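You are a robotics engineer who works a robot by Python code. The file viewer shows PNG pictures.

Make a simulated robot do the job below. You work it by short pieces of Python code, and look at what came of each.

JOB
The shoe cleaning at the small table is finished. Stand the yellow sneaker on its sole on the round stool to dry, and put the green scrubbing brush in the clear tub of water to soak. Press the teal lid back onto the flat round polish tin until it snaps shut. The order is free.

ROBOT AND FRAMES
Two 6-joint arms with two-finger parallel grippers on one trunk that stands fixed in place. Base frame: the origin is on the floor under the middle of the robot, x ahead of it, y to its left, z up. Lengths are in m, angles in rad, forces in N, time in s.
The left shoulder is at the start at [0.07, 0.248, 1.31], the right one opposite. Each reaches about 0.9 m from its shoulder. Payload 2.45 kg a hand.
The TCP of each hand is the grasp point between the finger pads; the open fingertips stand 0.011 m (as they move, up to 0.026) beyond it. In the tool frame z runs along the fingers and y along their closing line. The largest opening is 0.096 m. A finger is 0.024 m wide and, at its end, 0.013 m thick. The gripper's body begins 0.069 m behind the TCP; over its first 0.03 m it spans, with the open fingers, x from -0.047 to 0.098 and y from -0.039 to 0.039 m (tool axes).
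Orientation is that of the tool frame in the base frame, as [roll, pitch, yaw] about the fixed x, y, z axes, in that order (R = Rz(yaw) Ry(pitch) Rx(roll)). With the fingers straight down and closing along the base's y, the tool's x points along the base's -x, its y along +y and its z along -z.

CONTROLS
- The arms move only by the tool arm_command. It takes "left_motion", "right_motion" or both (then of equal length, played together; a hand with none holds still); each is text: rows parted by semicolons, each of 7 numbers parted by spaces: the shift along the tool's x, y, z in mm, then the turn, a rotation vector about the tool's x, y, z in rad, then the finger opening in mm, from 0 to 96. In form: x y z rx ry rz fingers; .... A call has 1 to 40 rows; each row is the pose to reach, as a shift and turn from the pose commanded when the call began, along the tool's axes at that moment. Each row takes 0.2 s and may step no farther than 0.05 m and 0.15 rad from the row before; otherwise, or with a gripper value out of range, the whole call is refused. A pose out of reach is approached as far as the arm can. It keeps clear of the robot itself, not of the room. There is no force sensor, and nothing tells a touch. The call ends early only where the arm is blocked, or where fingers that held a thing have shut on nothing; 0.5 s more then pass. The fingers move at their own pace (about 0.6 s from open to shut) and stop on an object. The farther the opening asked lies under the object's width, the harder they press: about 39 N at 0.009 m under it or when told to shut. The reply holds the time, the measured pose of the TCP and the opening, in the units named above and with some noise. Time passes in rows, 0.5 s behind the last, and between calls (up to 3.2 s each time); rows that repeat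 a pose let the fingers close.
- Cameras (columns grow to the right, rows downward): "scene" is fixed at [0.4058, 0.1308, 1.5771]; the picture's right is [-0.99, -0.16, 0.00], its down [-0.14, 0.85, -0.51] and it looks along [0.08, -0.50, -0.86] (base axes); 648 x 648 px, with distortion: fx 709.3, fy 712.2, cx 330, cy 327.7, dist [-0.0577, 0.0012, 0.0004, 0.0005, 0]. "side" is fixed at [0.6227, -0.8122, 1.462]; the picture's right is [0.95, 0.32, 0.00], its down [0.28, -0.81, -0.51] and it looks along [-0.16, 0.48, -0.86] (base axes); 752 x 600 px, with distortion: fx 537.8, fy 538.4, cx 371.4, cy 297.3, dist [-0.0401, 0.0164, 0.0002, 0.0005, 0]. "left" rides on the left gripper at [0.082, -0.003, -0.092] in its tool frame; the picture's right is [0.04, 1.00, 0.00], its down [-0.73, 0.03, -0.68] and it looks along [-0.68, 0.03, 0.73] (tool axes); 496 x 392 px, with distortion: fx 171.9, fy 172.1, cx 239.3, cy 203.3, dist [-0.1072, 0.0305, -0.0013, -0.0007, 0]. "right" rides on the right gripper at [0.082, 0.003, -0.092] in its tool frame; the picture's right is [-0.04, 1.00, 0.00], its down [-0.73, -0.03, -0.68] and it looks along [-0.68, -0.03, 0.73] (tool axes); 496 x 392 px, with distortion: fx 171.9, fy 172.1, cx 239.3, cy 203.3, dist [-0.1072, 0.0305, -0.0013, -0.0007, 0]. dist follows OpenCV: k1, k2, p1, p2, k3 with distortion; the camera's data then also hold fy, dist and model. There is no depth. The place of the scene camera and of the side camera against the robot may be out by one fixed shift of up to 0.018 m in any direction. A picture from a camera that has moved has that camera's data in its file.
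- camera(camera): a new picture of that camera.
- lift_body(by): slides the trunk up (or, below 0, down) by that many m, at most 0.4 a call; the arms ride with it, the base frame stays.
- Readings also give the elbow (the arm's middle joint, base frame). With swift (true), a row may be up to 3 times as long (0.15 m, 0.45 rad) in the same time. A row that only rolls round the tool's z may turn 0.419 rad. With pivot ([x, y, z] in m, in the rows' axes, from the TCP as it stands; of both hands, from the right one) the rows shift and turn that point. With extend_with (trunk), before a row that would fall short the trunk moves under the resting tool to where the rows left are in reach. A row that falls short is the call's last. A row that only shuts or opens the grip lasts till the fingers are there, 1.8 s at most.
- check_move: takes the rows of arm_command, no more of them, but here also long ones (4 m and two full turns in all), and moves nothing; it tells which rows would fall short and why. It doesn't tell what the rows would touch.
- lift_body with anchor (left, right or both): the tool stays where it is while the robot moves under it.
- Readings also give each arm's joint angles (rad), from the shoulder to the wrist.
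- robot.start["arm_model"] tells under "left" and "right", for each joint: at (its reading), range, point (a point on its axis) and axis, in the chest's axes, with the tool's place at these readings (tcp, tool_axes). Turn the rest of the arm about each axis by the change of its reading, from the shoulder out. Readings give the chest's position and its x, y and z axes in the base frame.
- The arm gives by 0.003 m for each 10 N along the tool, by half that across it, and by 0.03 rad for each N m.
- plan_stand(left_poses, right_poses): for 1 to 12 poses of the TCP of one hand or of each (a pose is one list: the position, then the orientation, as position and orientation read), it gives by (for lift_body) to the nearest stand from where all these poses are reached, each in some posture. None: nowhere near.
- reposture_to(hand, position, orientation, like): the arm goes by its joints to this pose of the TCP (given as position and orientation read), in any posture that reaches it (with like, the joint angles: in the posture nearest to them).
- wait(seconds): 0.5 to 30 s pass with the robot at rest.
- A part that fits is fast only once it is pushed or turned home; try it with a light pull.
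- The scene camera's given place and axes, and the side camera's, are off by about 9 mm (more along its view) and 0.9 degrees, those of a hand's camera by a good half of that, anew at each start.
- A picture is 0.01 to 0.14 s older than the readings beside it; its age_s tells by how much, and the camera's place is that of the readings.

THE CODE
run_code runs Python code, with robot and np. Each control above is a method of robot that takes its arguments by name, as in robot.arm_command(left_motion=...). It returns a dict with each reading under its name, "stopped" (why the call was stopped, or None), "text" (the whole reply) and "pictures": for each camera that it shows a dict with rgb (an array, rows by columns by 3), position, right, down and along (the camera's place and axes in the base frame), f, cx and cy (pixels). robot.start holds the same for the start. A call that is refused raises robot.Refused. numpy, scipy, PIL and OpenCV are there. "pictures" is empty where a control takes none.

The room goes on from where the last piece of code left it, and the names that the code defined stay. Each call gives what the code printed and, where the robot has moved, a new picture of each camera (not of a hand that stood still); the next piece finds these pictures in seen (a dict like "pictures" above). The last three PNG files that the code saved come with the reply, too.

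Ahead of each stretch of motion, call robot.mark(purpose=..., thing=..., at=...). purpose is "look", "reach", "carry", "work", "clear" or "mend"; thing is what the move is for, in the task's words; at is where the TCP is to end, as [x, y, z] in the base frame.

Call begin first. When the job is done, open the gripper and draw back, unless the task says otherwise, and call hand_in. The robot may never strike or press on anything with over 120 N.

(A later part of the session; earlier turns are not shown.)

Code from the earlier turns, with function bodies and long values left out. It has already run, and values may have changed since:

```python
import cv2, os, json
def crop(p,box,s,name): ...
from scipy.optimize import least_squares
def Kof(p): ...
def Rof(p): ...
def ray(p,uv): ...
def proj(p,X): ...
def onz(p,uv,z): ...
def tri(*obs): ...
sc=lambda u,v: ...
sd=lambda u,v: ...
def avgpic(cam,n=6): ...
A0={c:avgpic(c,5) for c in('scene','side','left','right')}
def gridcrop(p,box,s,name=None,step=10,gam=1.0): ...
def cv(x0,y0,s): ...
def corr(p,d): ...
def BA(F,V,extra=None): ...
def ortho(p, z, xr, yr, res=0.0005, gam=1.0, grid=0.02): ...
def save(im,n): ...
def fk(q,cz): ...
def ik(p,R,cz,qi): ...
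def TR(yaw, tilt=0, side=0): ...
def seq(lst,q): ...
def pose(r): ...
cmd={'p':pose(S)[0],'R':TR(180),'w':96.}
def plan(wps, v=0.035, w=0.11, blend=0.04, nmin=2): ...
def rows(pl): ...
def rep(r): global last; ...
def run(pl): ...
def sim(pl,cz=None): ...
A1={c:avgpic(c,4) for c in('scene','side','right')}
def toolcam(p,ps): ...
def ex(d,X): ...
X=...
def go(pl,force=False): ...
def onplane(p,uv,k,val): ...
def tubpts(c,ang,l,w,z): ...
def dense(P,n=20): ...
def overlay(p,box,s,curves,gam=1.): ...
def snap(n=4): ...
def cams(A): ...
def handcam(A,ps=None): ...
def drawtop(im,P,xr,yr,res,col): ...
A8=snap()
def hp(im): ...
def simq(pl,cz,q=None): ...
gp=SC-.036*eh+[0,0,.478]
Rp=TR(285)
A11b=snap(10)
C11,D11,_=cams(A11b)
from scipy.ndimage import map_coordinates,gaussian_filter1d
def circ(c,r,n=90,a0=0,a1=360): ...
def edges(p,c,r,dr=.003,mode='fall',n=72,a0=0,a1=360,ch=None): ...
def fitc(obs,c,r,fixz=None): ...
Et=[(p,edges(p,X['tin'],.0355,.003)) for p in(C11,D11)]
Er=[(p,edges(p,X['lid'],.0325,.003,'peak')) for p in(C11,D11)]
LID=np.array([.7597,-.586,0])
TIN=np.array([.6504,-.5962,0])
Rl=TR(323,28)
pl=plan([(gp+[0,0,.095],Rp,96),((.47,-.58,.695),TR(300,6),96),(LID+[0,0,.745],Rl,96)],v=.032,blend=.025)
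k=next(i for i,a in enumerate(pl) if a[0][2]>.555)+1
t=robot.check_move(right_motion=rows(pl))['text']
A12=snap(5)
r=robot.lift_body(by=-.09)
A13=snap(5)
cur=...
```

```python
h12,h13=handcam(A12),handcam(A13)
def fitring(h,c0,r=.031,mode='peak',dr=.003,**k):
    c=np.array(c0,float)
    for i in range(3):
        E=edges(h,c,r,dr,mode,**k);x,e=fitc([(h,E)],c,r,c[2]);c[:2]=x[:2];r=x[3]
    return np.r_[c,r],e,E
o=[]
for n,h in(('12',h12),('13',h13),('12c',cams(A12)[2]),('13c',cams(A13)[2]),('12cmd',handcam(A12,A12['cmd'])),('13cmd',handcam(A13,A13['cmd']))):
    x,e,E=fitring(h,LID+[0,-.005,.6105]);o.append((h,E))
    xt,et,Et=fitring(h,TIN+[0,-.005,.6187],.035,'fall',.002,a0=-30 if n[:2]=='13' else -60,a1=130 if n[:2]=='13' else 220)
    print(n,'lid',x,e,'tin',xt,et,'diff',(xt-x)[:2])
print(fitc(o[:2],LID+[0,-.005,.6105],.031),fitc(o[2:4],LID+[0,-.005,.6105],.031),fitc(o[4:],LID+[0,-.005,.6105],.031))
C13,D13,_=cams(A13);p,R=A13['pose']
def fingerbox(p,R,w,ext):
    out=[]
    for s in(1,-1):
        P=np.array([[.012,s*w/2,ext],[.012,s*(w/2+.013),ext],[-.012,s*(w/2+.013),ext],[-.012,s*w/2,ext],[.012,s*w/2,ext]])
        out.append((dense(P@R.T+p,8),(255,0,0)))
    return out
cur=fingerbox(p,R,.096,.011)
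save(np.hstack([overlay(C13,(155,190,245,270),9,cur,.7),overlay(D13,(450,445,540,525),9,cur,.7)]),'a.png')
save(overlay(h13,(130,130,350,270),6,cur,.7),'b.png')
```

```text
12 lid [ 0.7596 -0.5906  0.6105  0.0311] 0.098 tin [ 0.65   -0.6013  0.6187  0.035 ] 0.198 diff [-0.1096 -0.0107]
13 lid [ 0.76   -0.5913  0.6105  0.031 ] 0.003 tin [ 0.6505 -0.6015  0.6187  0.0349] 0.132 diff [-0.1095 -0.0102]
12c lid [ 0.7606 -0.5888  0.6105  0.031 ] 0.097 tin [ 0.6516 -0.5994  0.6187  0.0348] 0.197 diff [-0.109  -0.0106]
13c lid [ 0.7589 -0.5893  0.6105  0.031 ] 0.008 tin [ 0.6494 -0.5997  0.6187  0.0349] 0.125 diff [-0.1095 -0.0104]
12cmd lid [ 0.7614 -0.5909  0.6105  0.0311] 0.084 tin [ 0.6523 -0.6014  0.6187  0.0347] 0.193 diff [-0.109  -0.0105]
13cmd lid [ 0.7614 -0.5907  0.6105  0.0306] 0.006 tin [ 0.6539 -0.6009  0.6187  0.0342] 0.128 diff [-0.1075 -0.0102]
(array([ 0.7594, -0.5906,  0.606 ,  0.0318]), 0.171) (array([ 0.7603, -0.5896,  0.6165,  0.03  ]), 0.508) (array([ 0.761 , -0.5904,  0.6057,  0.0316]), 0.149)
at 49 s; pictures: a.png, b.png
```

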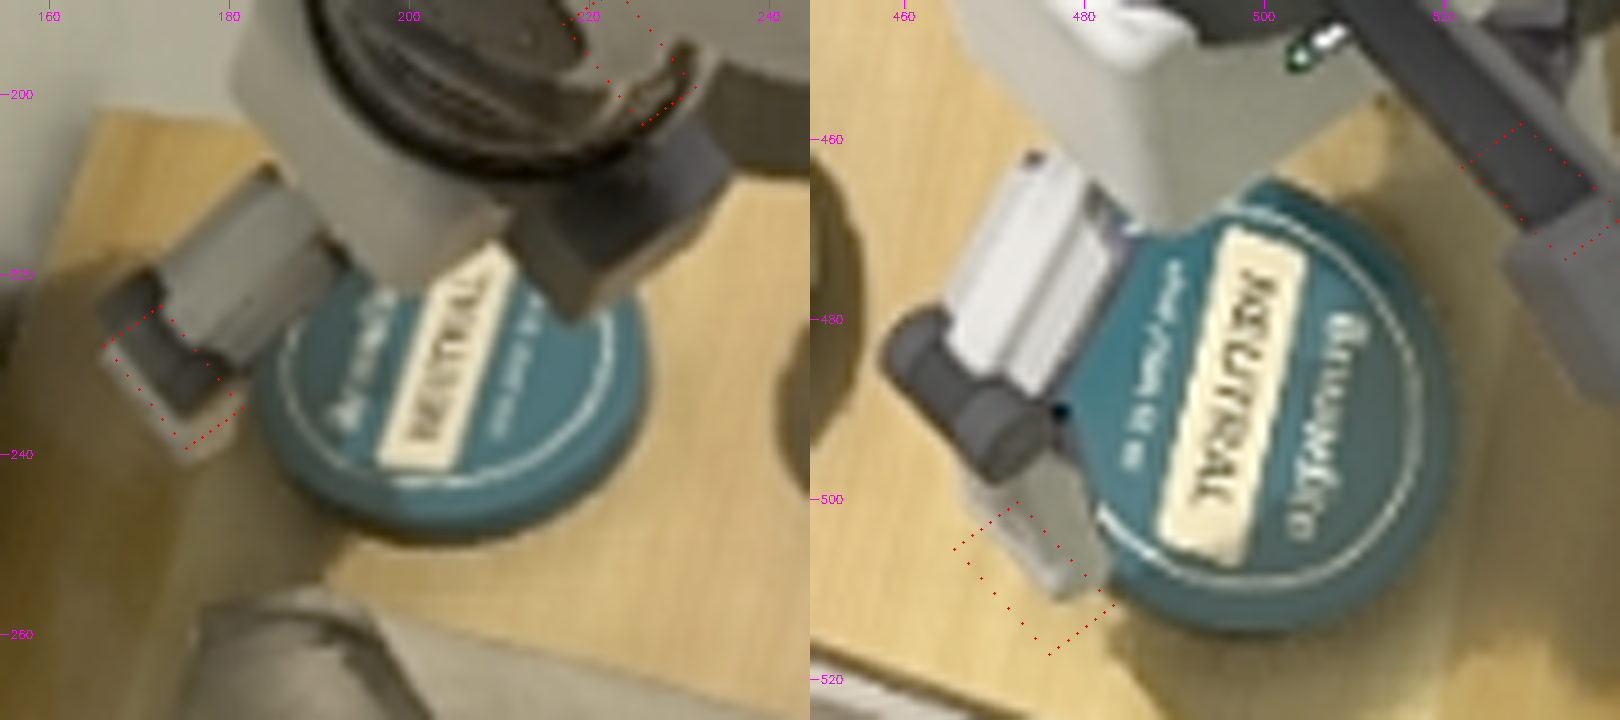

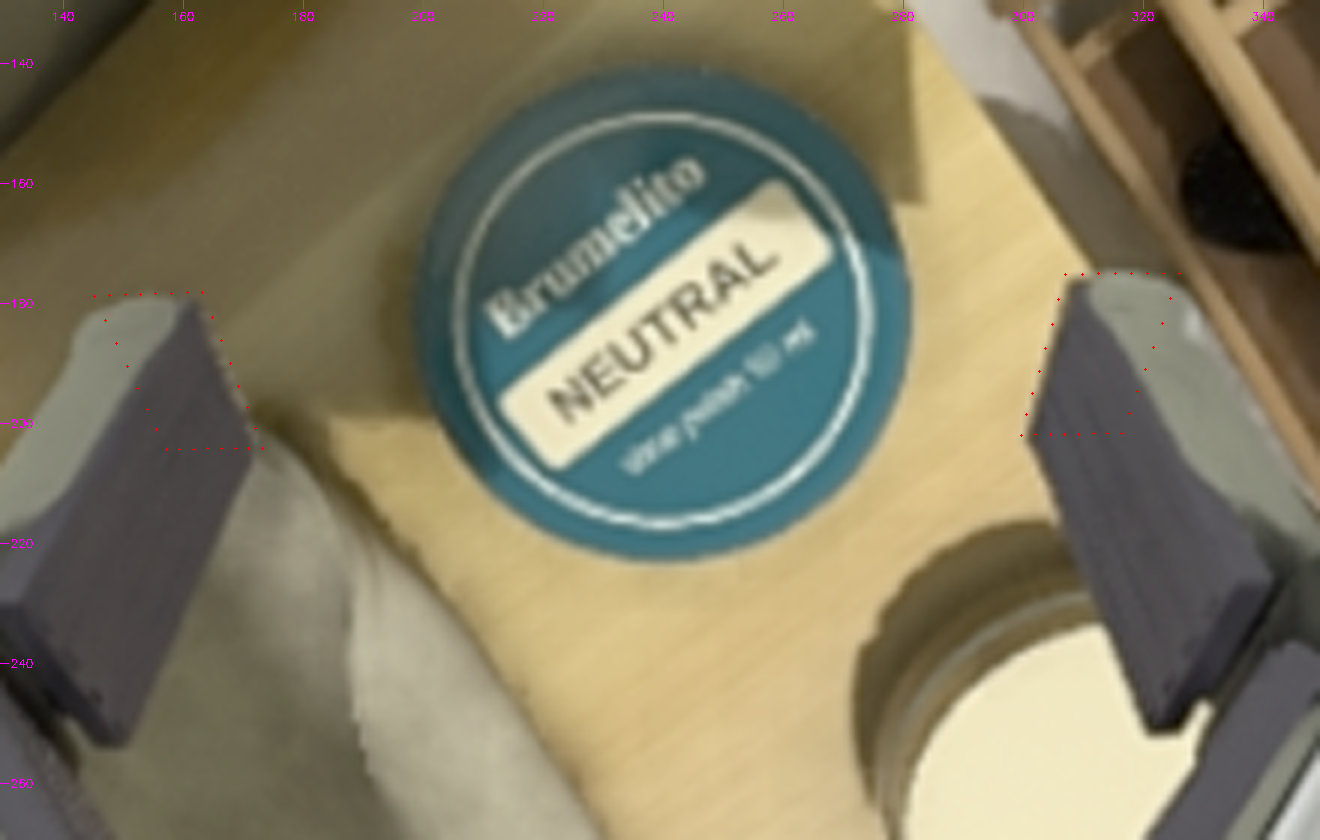

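```python
LID=np.array([.7605,-.5908,0]);TIN=LID+[-.1094,-.0104,0]
el=np.array([np.cos(np.radians(323)),np.sin(np.radians(323)),0])
gl=LID-.0018*el+[0,0,.6218]
pl=plan([(gl+[0,0,.018],Rl,92),(gl,Rl,88)],v=.014,blend=.006)+[(gl,Rl,66.)]
robot.mark(purpose='reach',thing='teal lid',at=gl.tolist())
r=go(pl)
A14=snap(5);h14=handcam(A14)
print(fitring(h14,LID+[0,0,.6105])[:2],fitring(handcam(A14,A14['cmd']),LID+[0,0,.6105])[:2])
C14,D14,_=cams(A14)
save(np.hstack([overlay(C14,(155,190,245,270),9,[],.7),overlay(D14,(450,445,540,525),9,[],.7)]),'a.png')
save(overlay(h14,(130,120,380,320),5,[(circ(LID+[0,0,.6105],.031),(255,0,0)),(circ(TIN+[0,0,.6187],.035),(255,0,0))],.7),'b.png')
```

```text
check: every row is in reach
t 51.4 stop None p [ 0.7589 -0.5889  0.6234] dp mm [-0.2  0.8  1.6] dR [-0.004   0.0014 -0.0014] w 0.0777 q [1.712, 0.445, 0.0, 0.588, -0.258, -0.637, -2.782] chest [0.0042, -0.0005, 0.9025]
cam in tool [ 0.0809  0.003  -0.0917]
(array([ 0.7607, -0.5901,  0.6105,  0.0312]), 0.005) (array([ 0.7611, -0.5911,  0.6105,  0.0308]), 0.004)
at 51 s; pictures: scene, right, side, a.png, b.png
```

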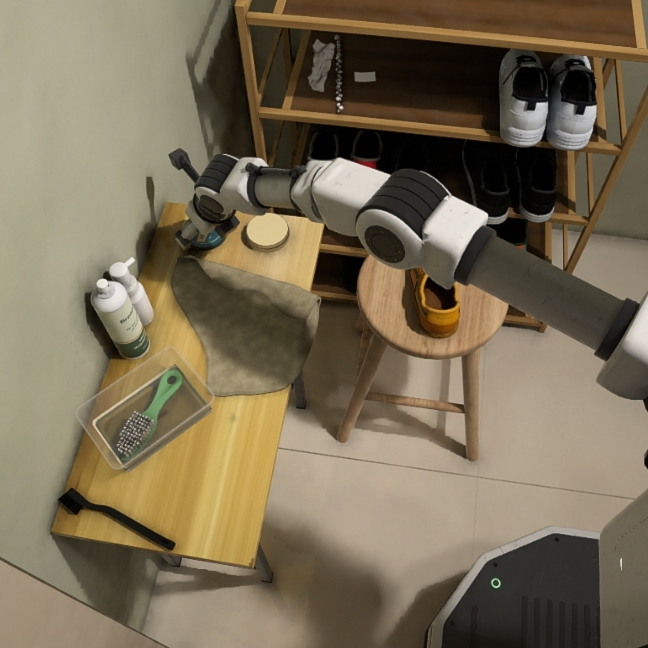

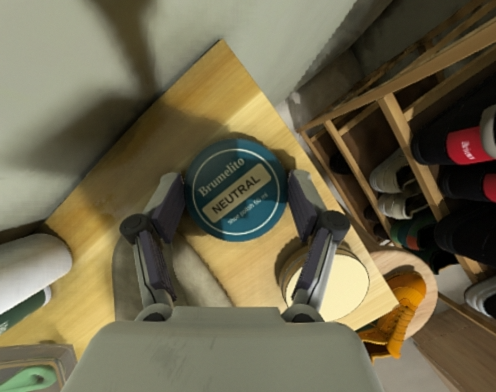

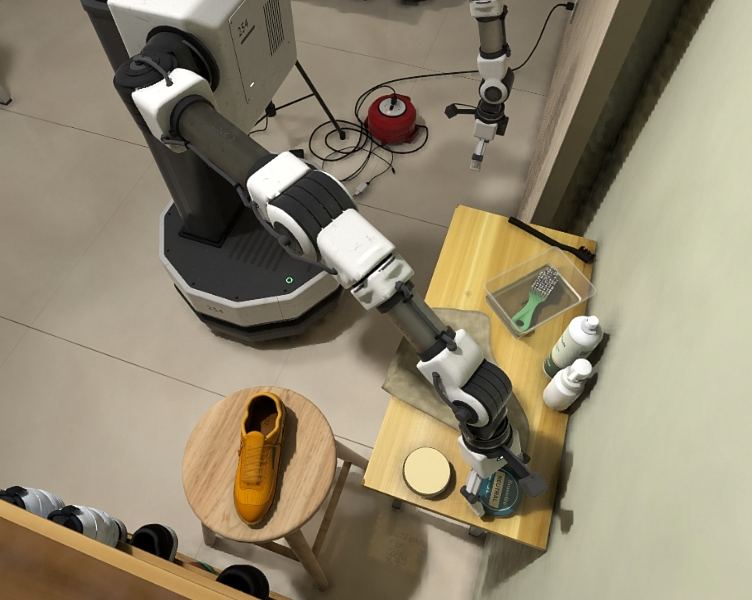

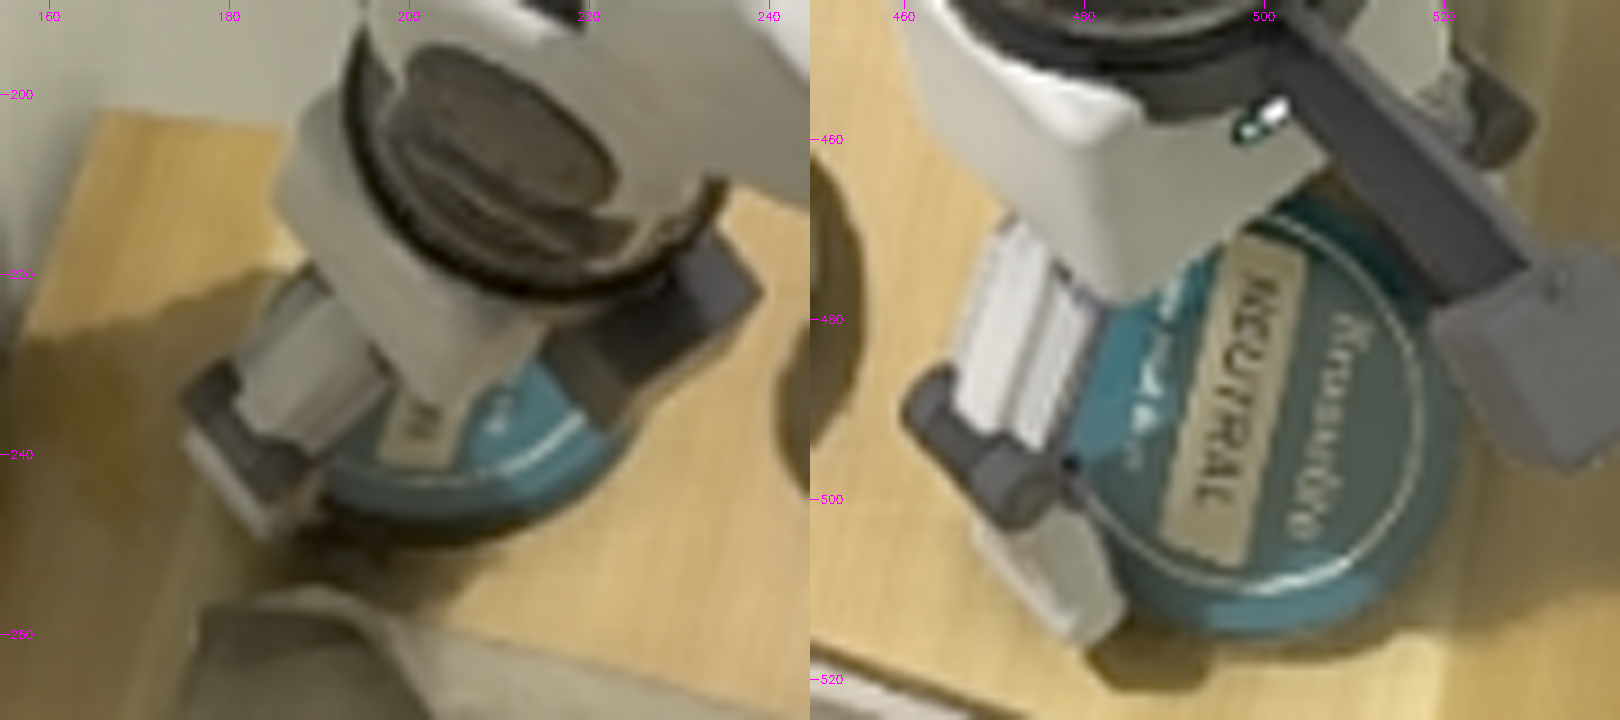

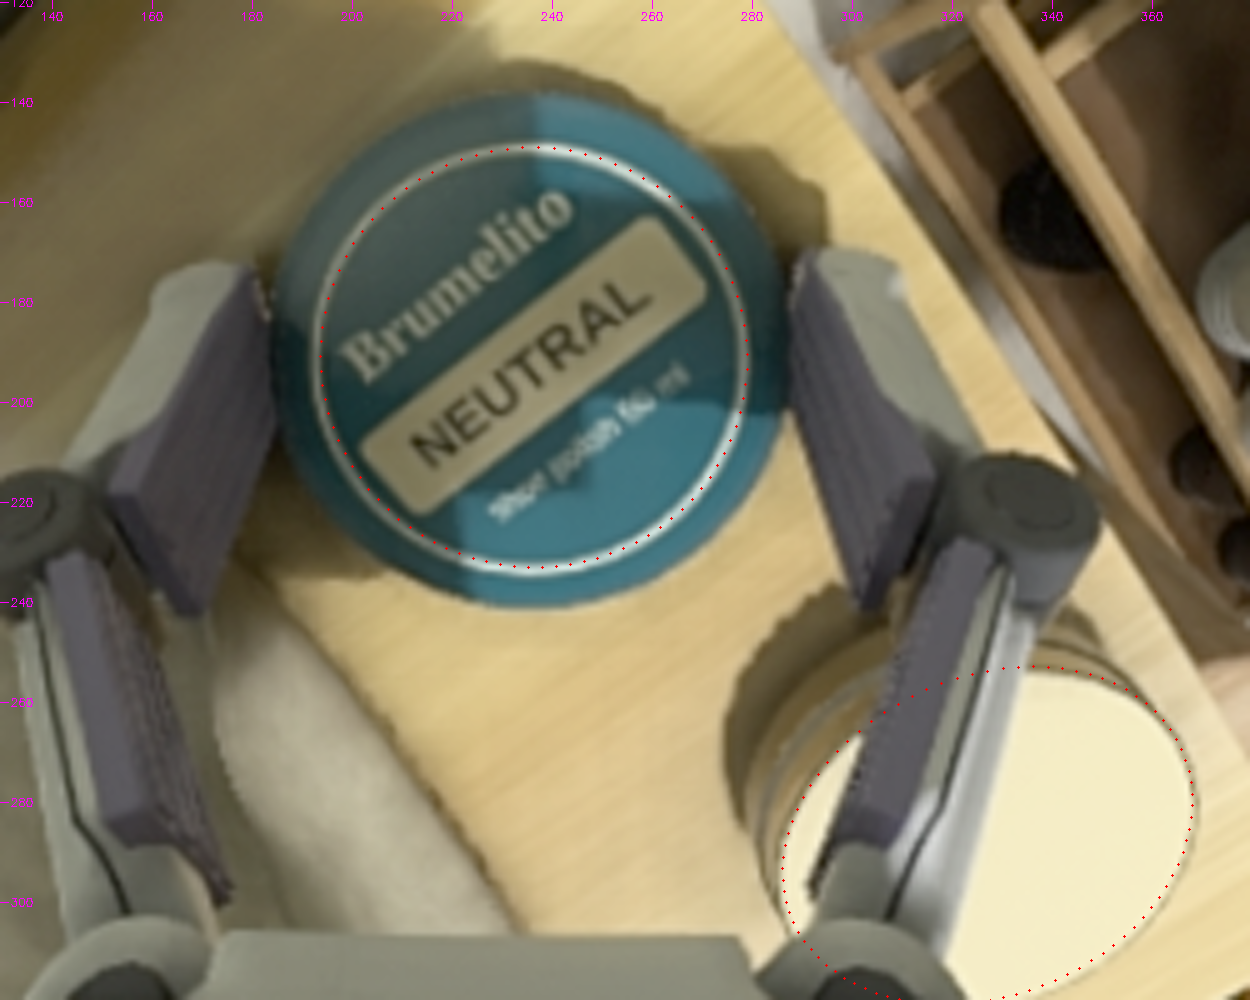

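```python
gt2=gl+(TIN-LID)+[-.0005,0,0]
pl=plan([(gl+[-.002,0,.040],Rl,66),(gt2+[.006,0,.040],Rl,66),(gt2+[0,0,.025],Rl,66)],v=.022,blend=.016)
robot.mark(purpose='carry',thing='teal lid',at=(gt2+[0,0,.012]).tolist())
r=go(pl)
A15=snap(8);h15=handcam(A15);C15,D15,_=cams(A15)
zt=.6105+.0245
print(fitring(h15,TIN+[0,0,zt])[:2],fitring(handcam(A15,A15['cmd']),TIN+[0,0,zt])[:2],TIN)
TINF=np.array([.6504,-.5962,0])
cur=[(circ(TINF+[0,0,zt+.0006],.031,45),(255,0,0))]
save(np.hstack([overlay(C15,(220,185,310,265),9,cur,.7),overlay(D15,(380,430,470,510),9,cur,.7)]),'a.png')
save(overlay(h15,(130,120,380,320),5,[(circ(TIN+[0,0,zt],.031),(255,0,0))],.7),'b.png')
```

```text
check: every row is in reach
t 53.7 stop None p [ 0.6485 -0.5989  0.6477] dp mm [-0.7  1.2  0.9] dR [-0.0026  0.0003 -0.0024] w 0.0777 q [2.142, 0.653, 0.0, 1.332, -1.07, -0.375, -2.203] chest [0.0042, -0.0009, 0.9025]
cam in tool [ 0.0808  0.003  -0.0925]
(array([ 0.6504, -0.6002,  0.635 ,  0.0311]), 0.003) (array([ 0.6512, -0.6015,  0.635 ,  0.0309]), 0.011) [ 0.6511 -0.6012  0.    ]
at 54 s; pictures: scene, right, side, a.png, b.png
```

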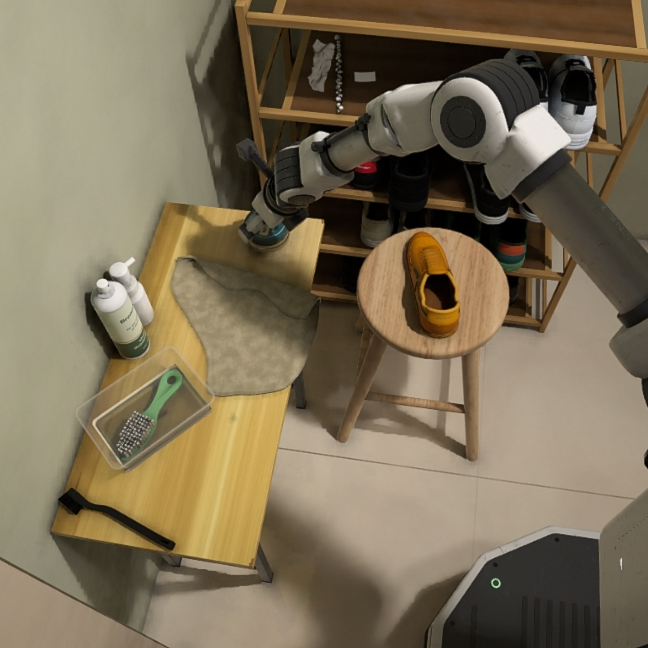

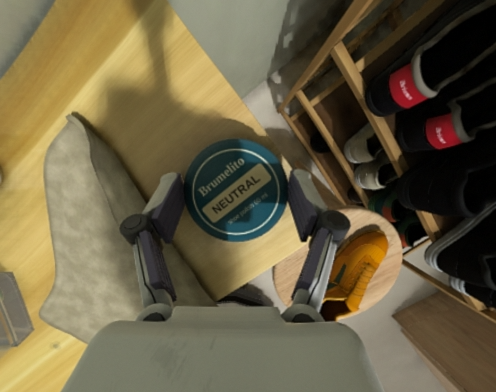

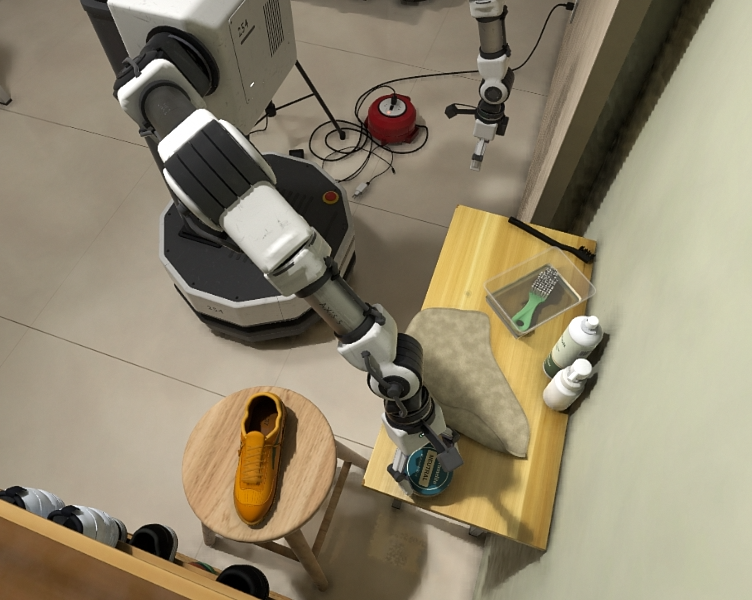

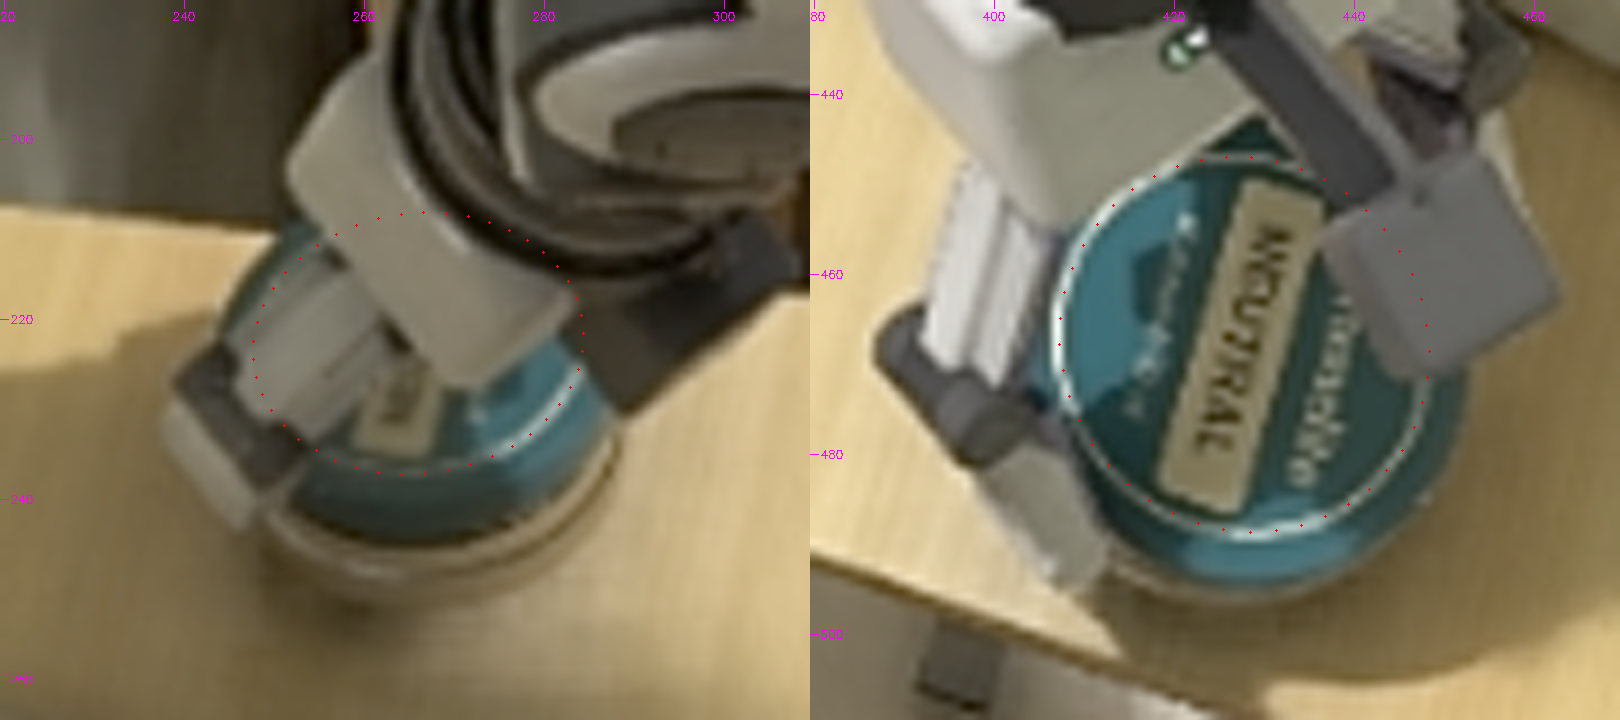

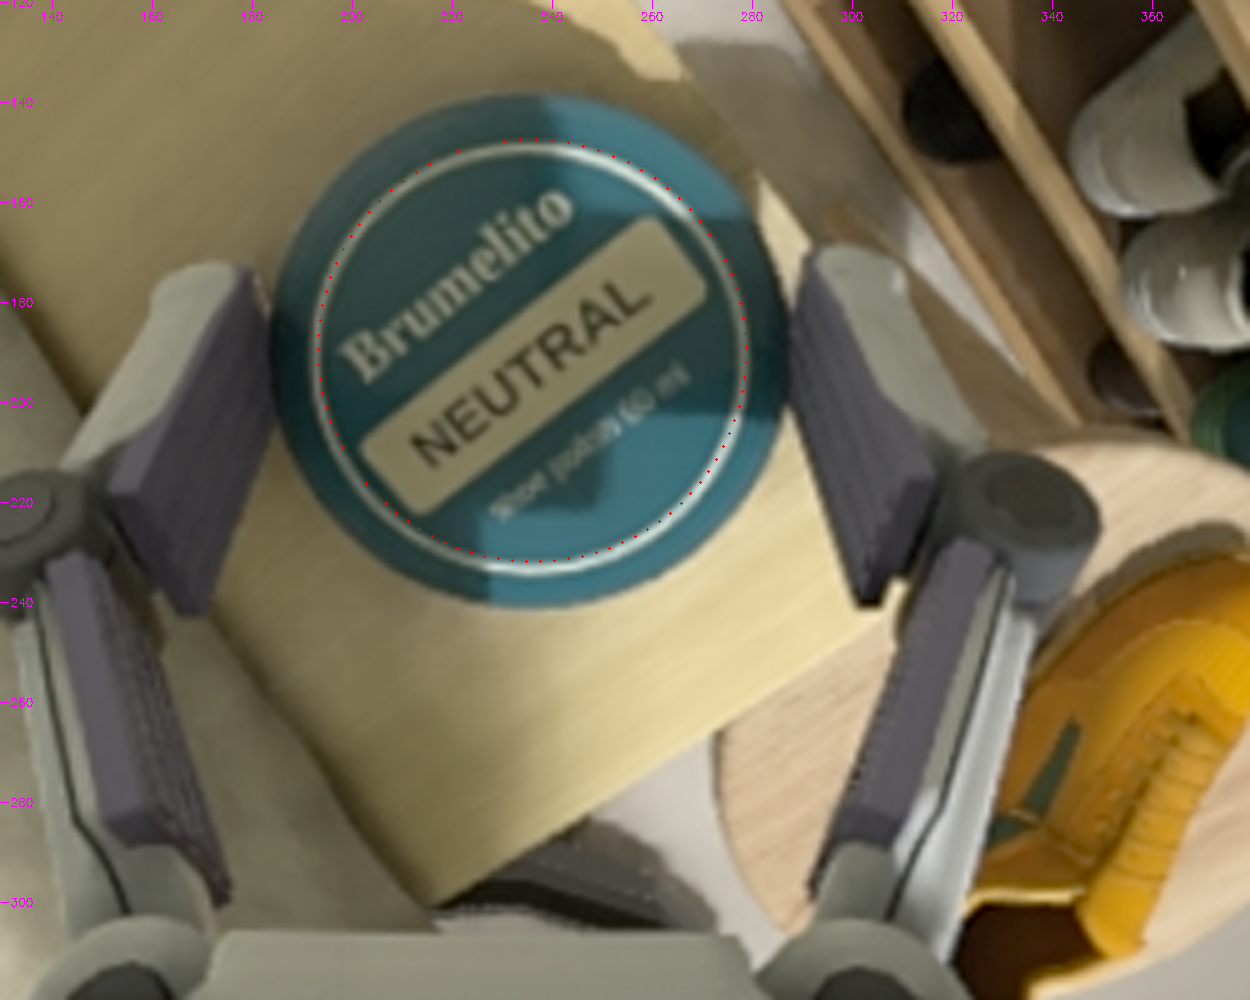

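```python
def lidpos(A,z0):
    c,d,_=cams(A);c0=TINF+[0,0,z0]
    for i in range(2):
        obs=[(c,edges(c,c0,.031,.003,'peak',30,75,165)),(d,np.vstack([edges(d,c0,.031,.003,'peak',30,250,350),edges(d,c0,.031,.003,'peak',24,135,215)]))]
        rays=[ray(p,uv) for p,E in obs for uv in E];O=np.array([a for a,b in rays]);Dd=np.array([b for a,b in rays])
        def f(x):
            Q=O+Dd*((x[2]-O[:,2])/Dd[:,2])[:,None];return (np.hypot(Q[:,0]-x[0],Q[:,1]-x[1])-.0309)*1000
        o=least_squares(f,c0,loss='soft_l1',f_scale=.2,x_scale=.001);c0=o.x
    return np.round((c0-TINF)*1000,2),round(float(np.median(abs(o.fun))),2),len(rays)
print(lidpos(A15,.6356))
g=gt2.copy();g[2]=.630
robot.mark(purpose='carry',thing='teal lid',at=g.tolist())
r=go(plan([(g,Rl,66)],v=.007))
A16=snap(8);print(lidpos(A16,r['right_position'][2]-.012))
def show(A):
    c,d,_=cams(A);z=A['pose'][0][2]-.012
    cur=[(circ(TINF+[0,0,z],.031,45),(255,0,0)),(circ(TINF+[0,0,.600],.0375,45),(0,0,255))]
    save(np.hstack([overlay(c,(220,185,310,265),9,cur,.7),overlay(d,(380,430,470,510),9,cur,.7)]),'a.png')
    h=handcam(A,A15['cmd']);print('in hand',fitring(h,TIN+[0,0,zt])[:2])
    save(overlay(h,(130,120,380,320),5,[(circ([.6512,-.6015,zt],.0309),(255,0,0))],.7),'b.png')
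show(A16)
```

```text
(array([ -0.45,  -0.7 , 636.26]), 0.15, 73)
check: every row is in reach
t 55.1 stop None p [ 0.6488 -0.5981  0.6355] dp mm [-0.4  2.   5.5] dR [-0.0075 -0.0047  0.0011] w 0.0777 q [2.103, 0.644, 0.0, 1.319, -1.084, -0.347, -2.175] chest [0.0023, -0.0011, 0.903]
cam in tool [ 0.082   0.0033 -0.0918]
(array([  0.14,  -0.13, 624.32]), 0.18, 74)
in hand (array([ 0.651 , -0.6014,  0.635 ,  0.031 ]), 0.095)
at 55 s; pictures: scene, right, side, a.png, b.png
```

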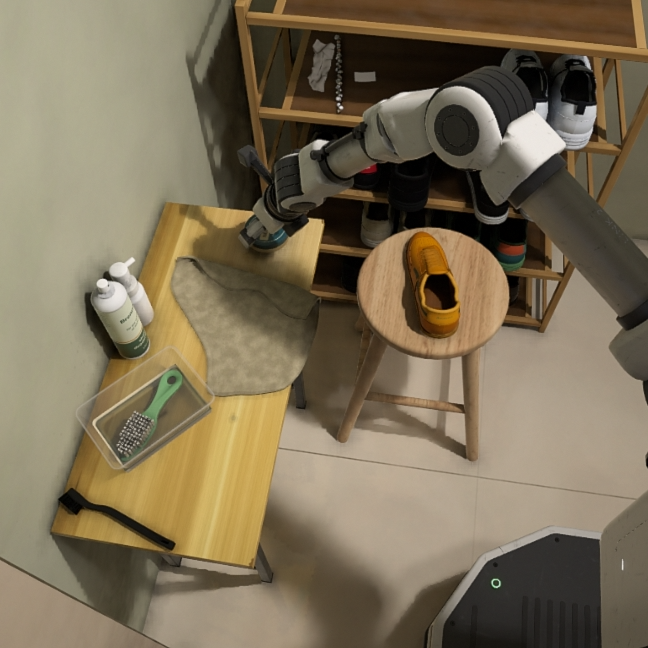

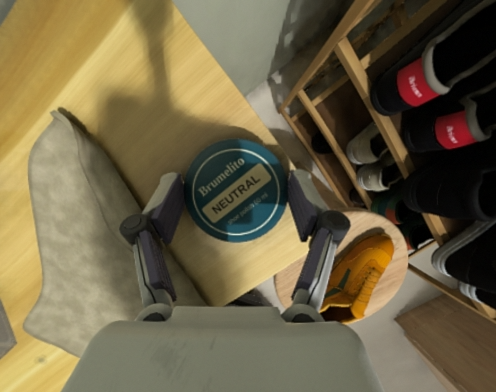

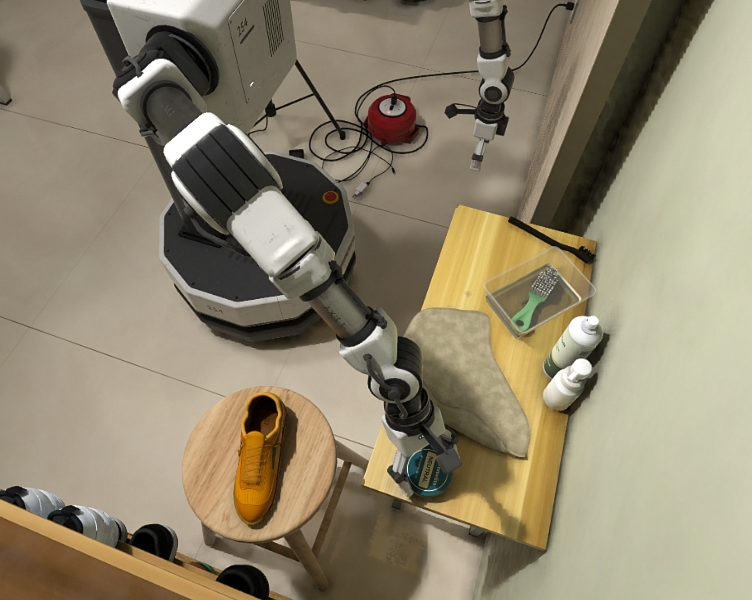

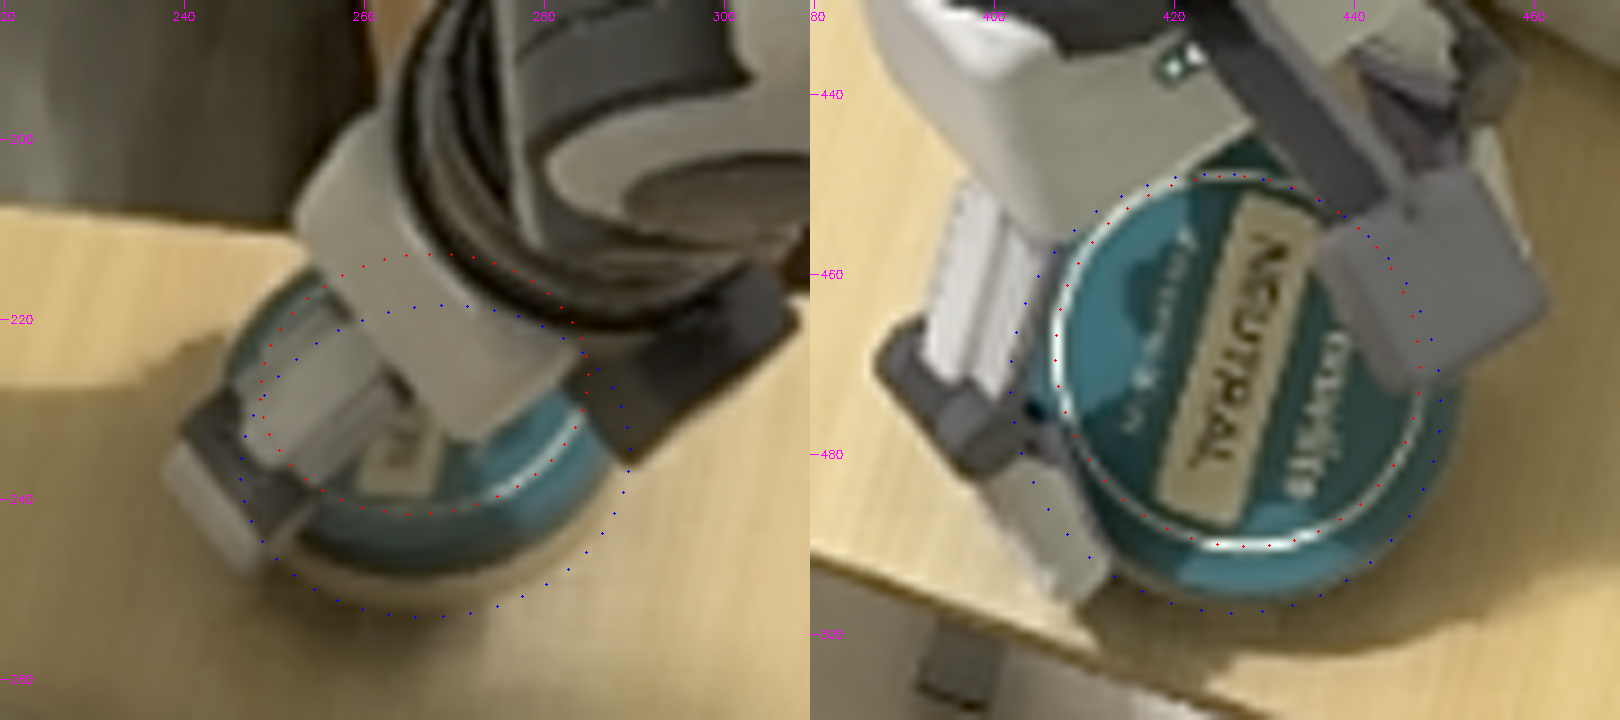

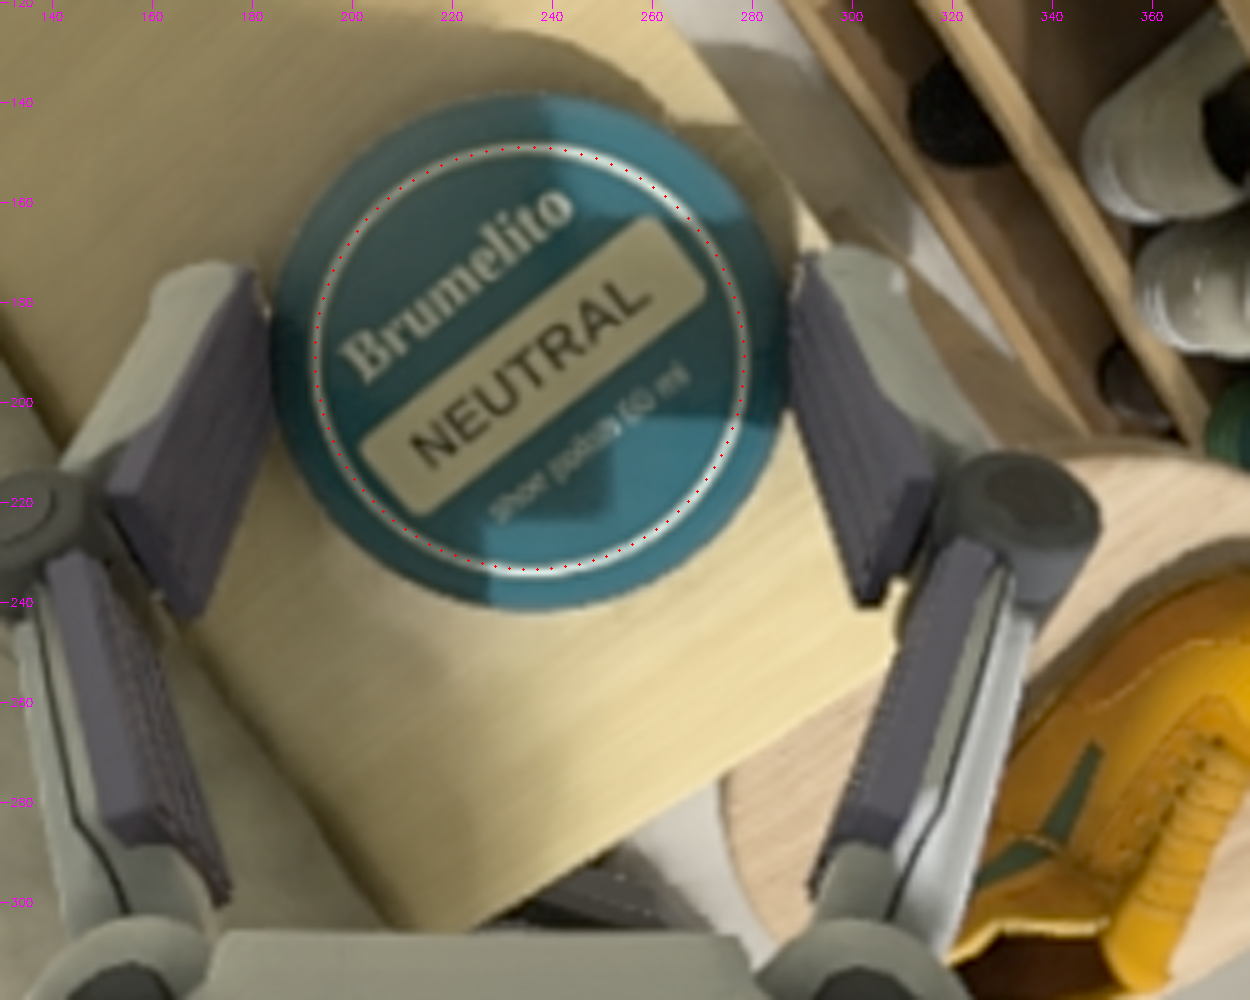

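```python
g=gt2+.001*el;g[2]=.6225
robot.mark(purpose='work',thing='teal lid',at=g.tolist())
r=go(plan([(g,Rl,66)],v=.005))
A17=snap(8);print(lidpos(A17,r['right_position'][2]-.0115));show(A17)
```

```text
check: every row is in reach
t 55.9 stop None p [ 0.6496 -0.5986  0.6347] dp mm [-0.4  2.1 12.2] dR [-0.0102 -0.004  -0.0004] w 0.0777 q [2.091, 0.641, 0.0, 1.307, -1.072, -0.346, -2.183] chest [0.0021, 0.0002, 0.9029]
cam in tool [ 0.0798  0.0023 -0.0916]
(array([  0.21,   0.11, 623.17]), 0.19, 73)
in hand (array([ 0.6511, -0.6014,  0.635 ,  0.0309]), 0.011)
at 56 s; pictures: scene, side, a.png, b.png
```

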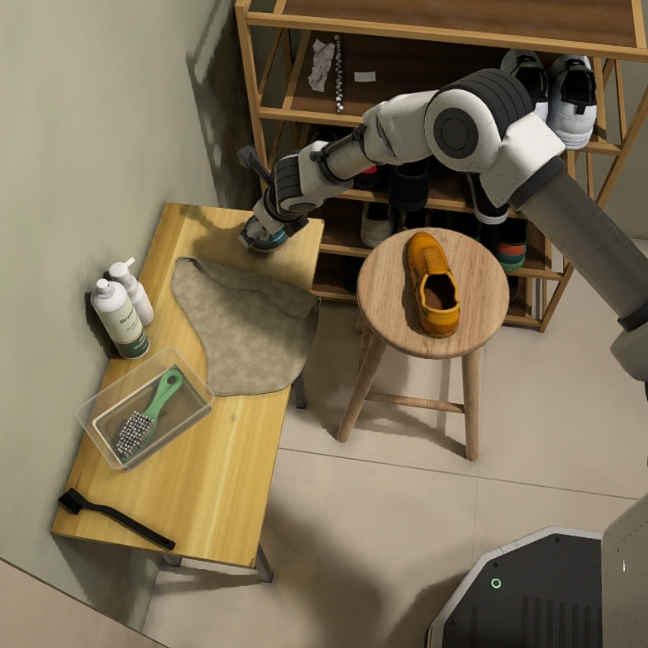

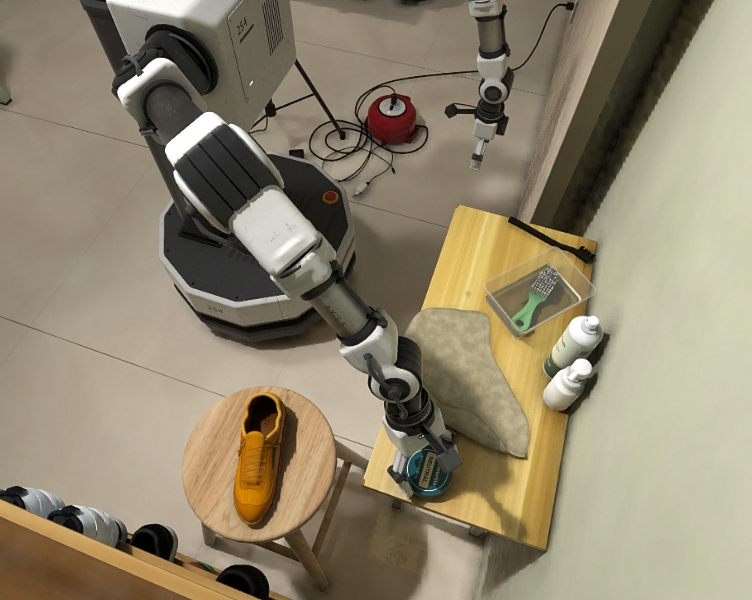

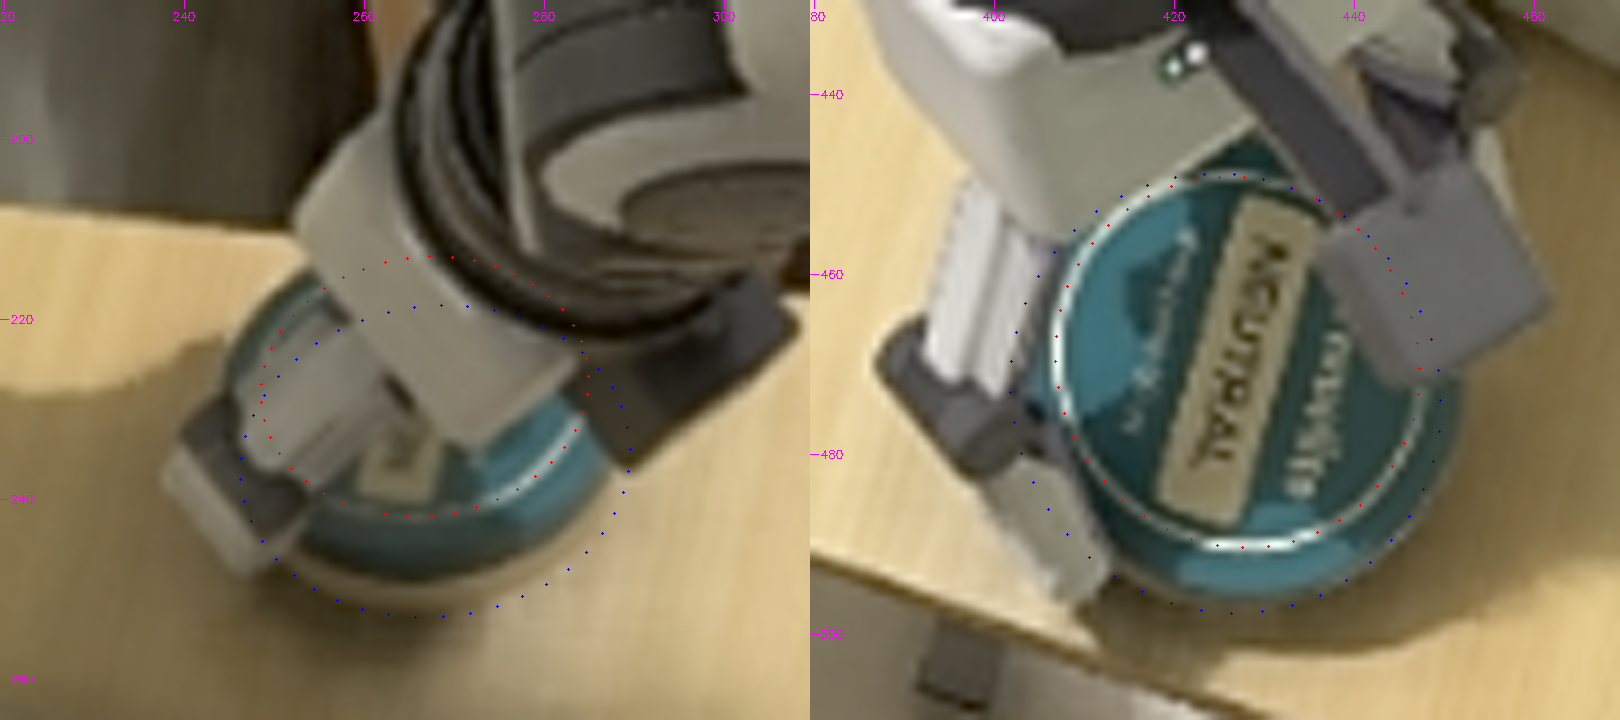

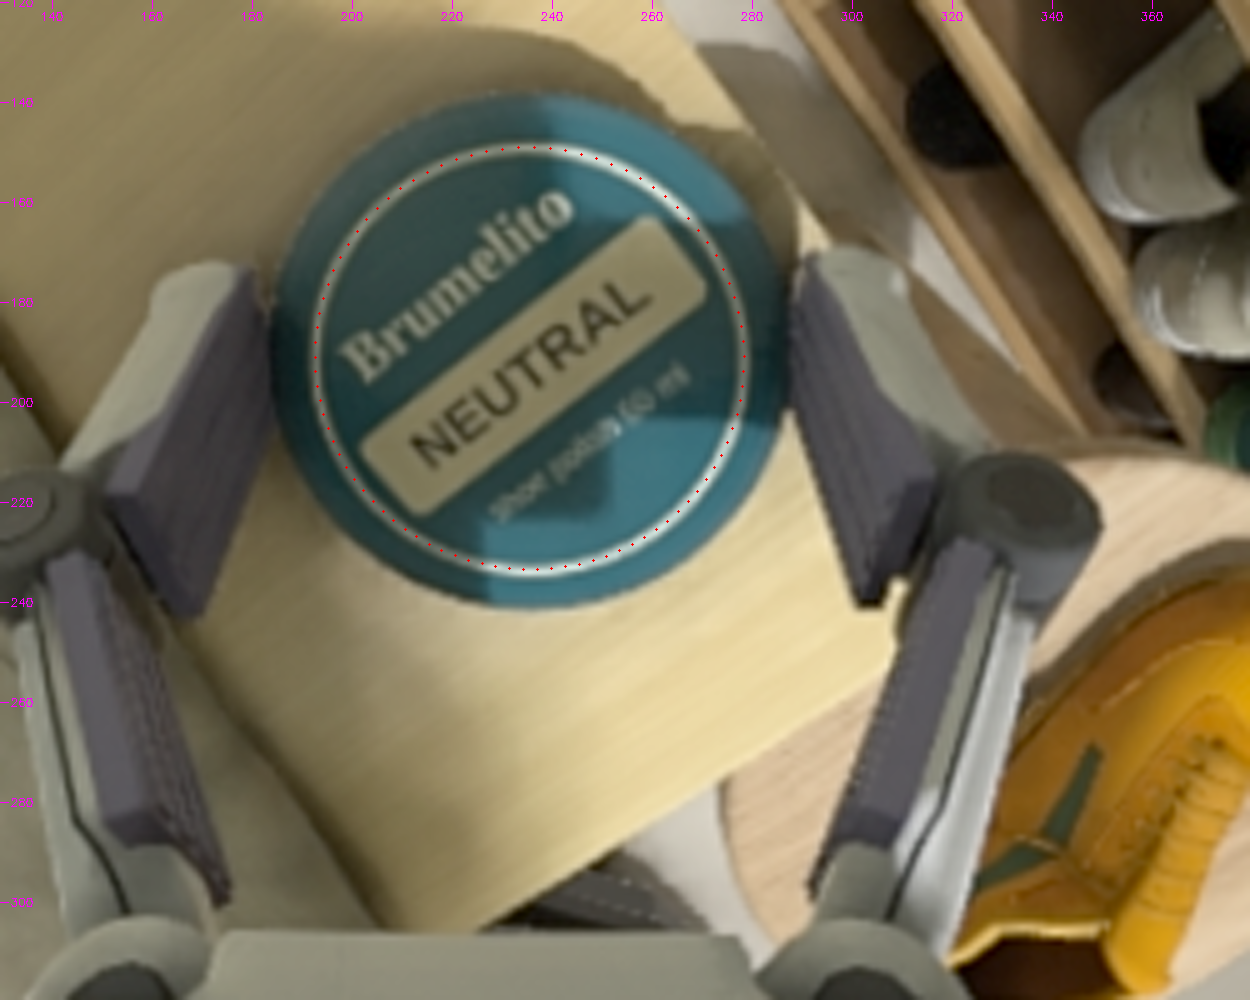

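```python
h8=handcam(A8)
def prof(h,c,ang,zs,r=.0365,da=12):
    g=h['rgb'].astype(float);out=[]
    for a in np.radians(np.linspace(ang-da,ang+da,15)):
        uv=proj(h,np.c_[np.full(len(zs),c[0]+r*np.cos(a)),np.full(len(zs),c[1]+r*np.sin(a)),zs])
        out.append(np.stack([map_coordinates(g[...,k],[uv[:,1],uv[:,0]],order=3,mode='nearest') for k in range(3)],-1))
    return np.mean(out,0)
zs=np.arange(.635,.590,-.00005)
x8,e,_=fitring(h8,TIN+[0,0,.6192],.035,'fall',.004,a0=90,a1=260);print(x8,e)
x14,e,_=fitring(h14,TIN+[0,0,.6192],.035,'fall',.002,a0=-110,a1=90);print(x14,e)
LIDF=np.array([.7595,-.5859,0])
cols=[('tin h8',prof(h8,x8,85,zs,da=4)),('tin h14',prof(h14,x14,15,zs,da=8)),('tin h13',prof(h13,[.6505,-.6015],10,zs)),('tin C',prof(C11,TINF,108,zs)),('lid C',prof(C11,LIDF,116,zs,.0388)),('C15',prof(cams(A15)[0],TINF+[-.0005,-.0007,0],108,zs,.0388)),('C16',prof(cams(A16)[0],TINF,108,zs,.0388)),('C17',prof(cams(A17)[0],TINF,108,zs,.0388))]
def strip(cols):
    im=np.hstack([np.repeat(c[:,None],130,1) for n,c in cols]);im=np.ascontiguousarray((255*(np.clip(im,0,255)/255)**.7).astype(np.uint8))
    for i,(n,c) in enumerate(cols): cv2.putText(im,n,(i*130+30,15),0,.5,(255,0,255),1)
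    for z in np.arange(.592,.635,.002):
        y=int((.635-z)/.00005);cv2.putText(im,'%.3f'%z,(0,y+4),0,.4,(255,0,255),1)
        for i in range(1,len(cols)): cv2.line(im,(i*130-6,y),(i*130+6,y),(255,0,255),1)
    return im
save(strip(cols),'a.png')
```

```text
[ 0.6514 -0.5989  0.6192  0.0344] 0.01
[ 0.6508 -0.6003  0.6192  0.035 ] 0.073
at 56 s; pictures: a.png
```

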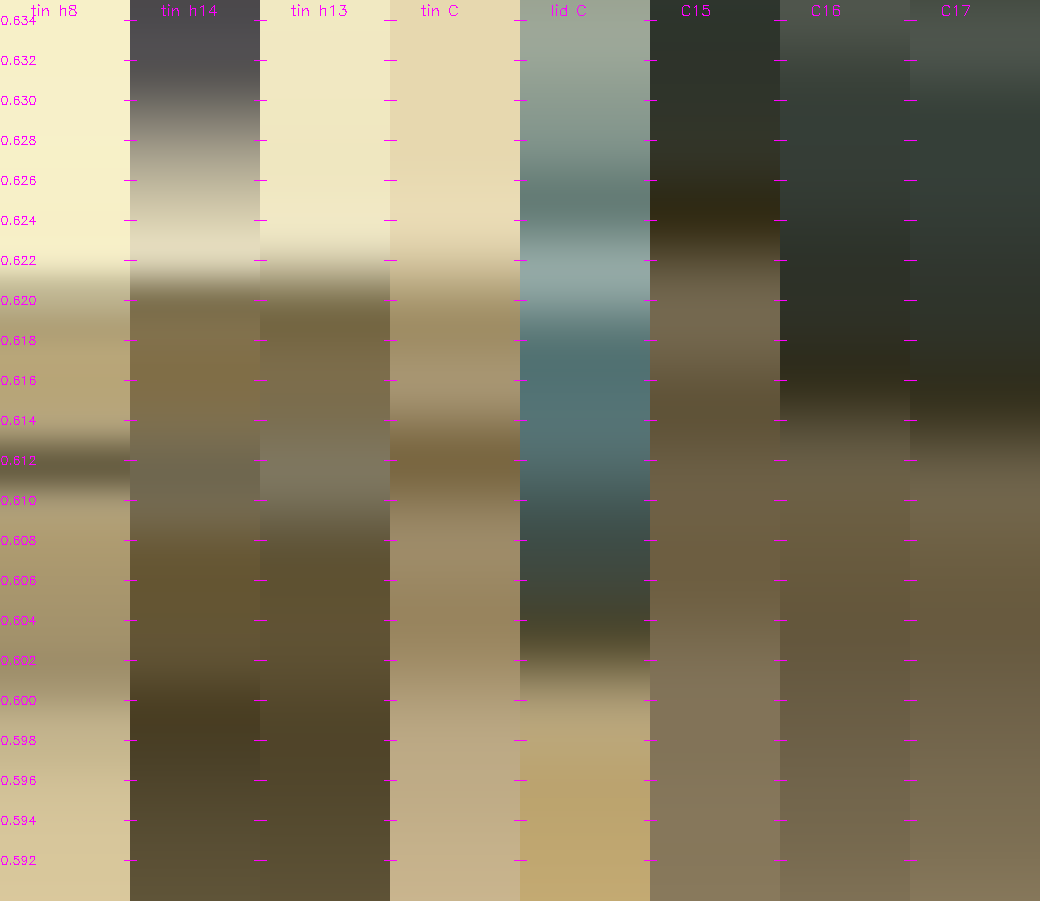

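```python
g=gt2+.0016*el;g[2]=.618
robot.mark(purpose='work',thing='teal lid',at=g.tolist())
r=go(plan([(g,Rl,66)],v=.005))
A18=snap(8);print(lidpos(A18,r['right_position'][2]-.0115));show(A18)
```

```text
check: every row is in reach
t 56.7 stop None p [ 0.6493 -0.599   0.6337] dp mm [-1.1  2.1 15.7] dR [-0.0106 -0.0074 -0.0044] w 0.0773 q [2.082, 0.639, 0.0, 1.3, -1.061, -0.34, -2.189] chest [0.0016, 0.0006, 0.9027]
cam in tool [ 0.081   0.0032 -0.0904]
(array([  0.44,   0.1 , 623.16]), 0.2, 73)
in hand (array([ 0.6505, -0.6009,  0.635 ,  0.0314]), 0.003)
at 57 s; pictures: scene, side, a.png, b.png
```

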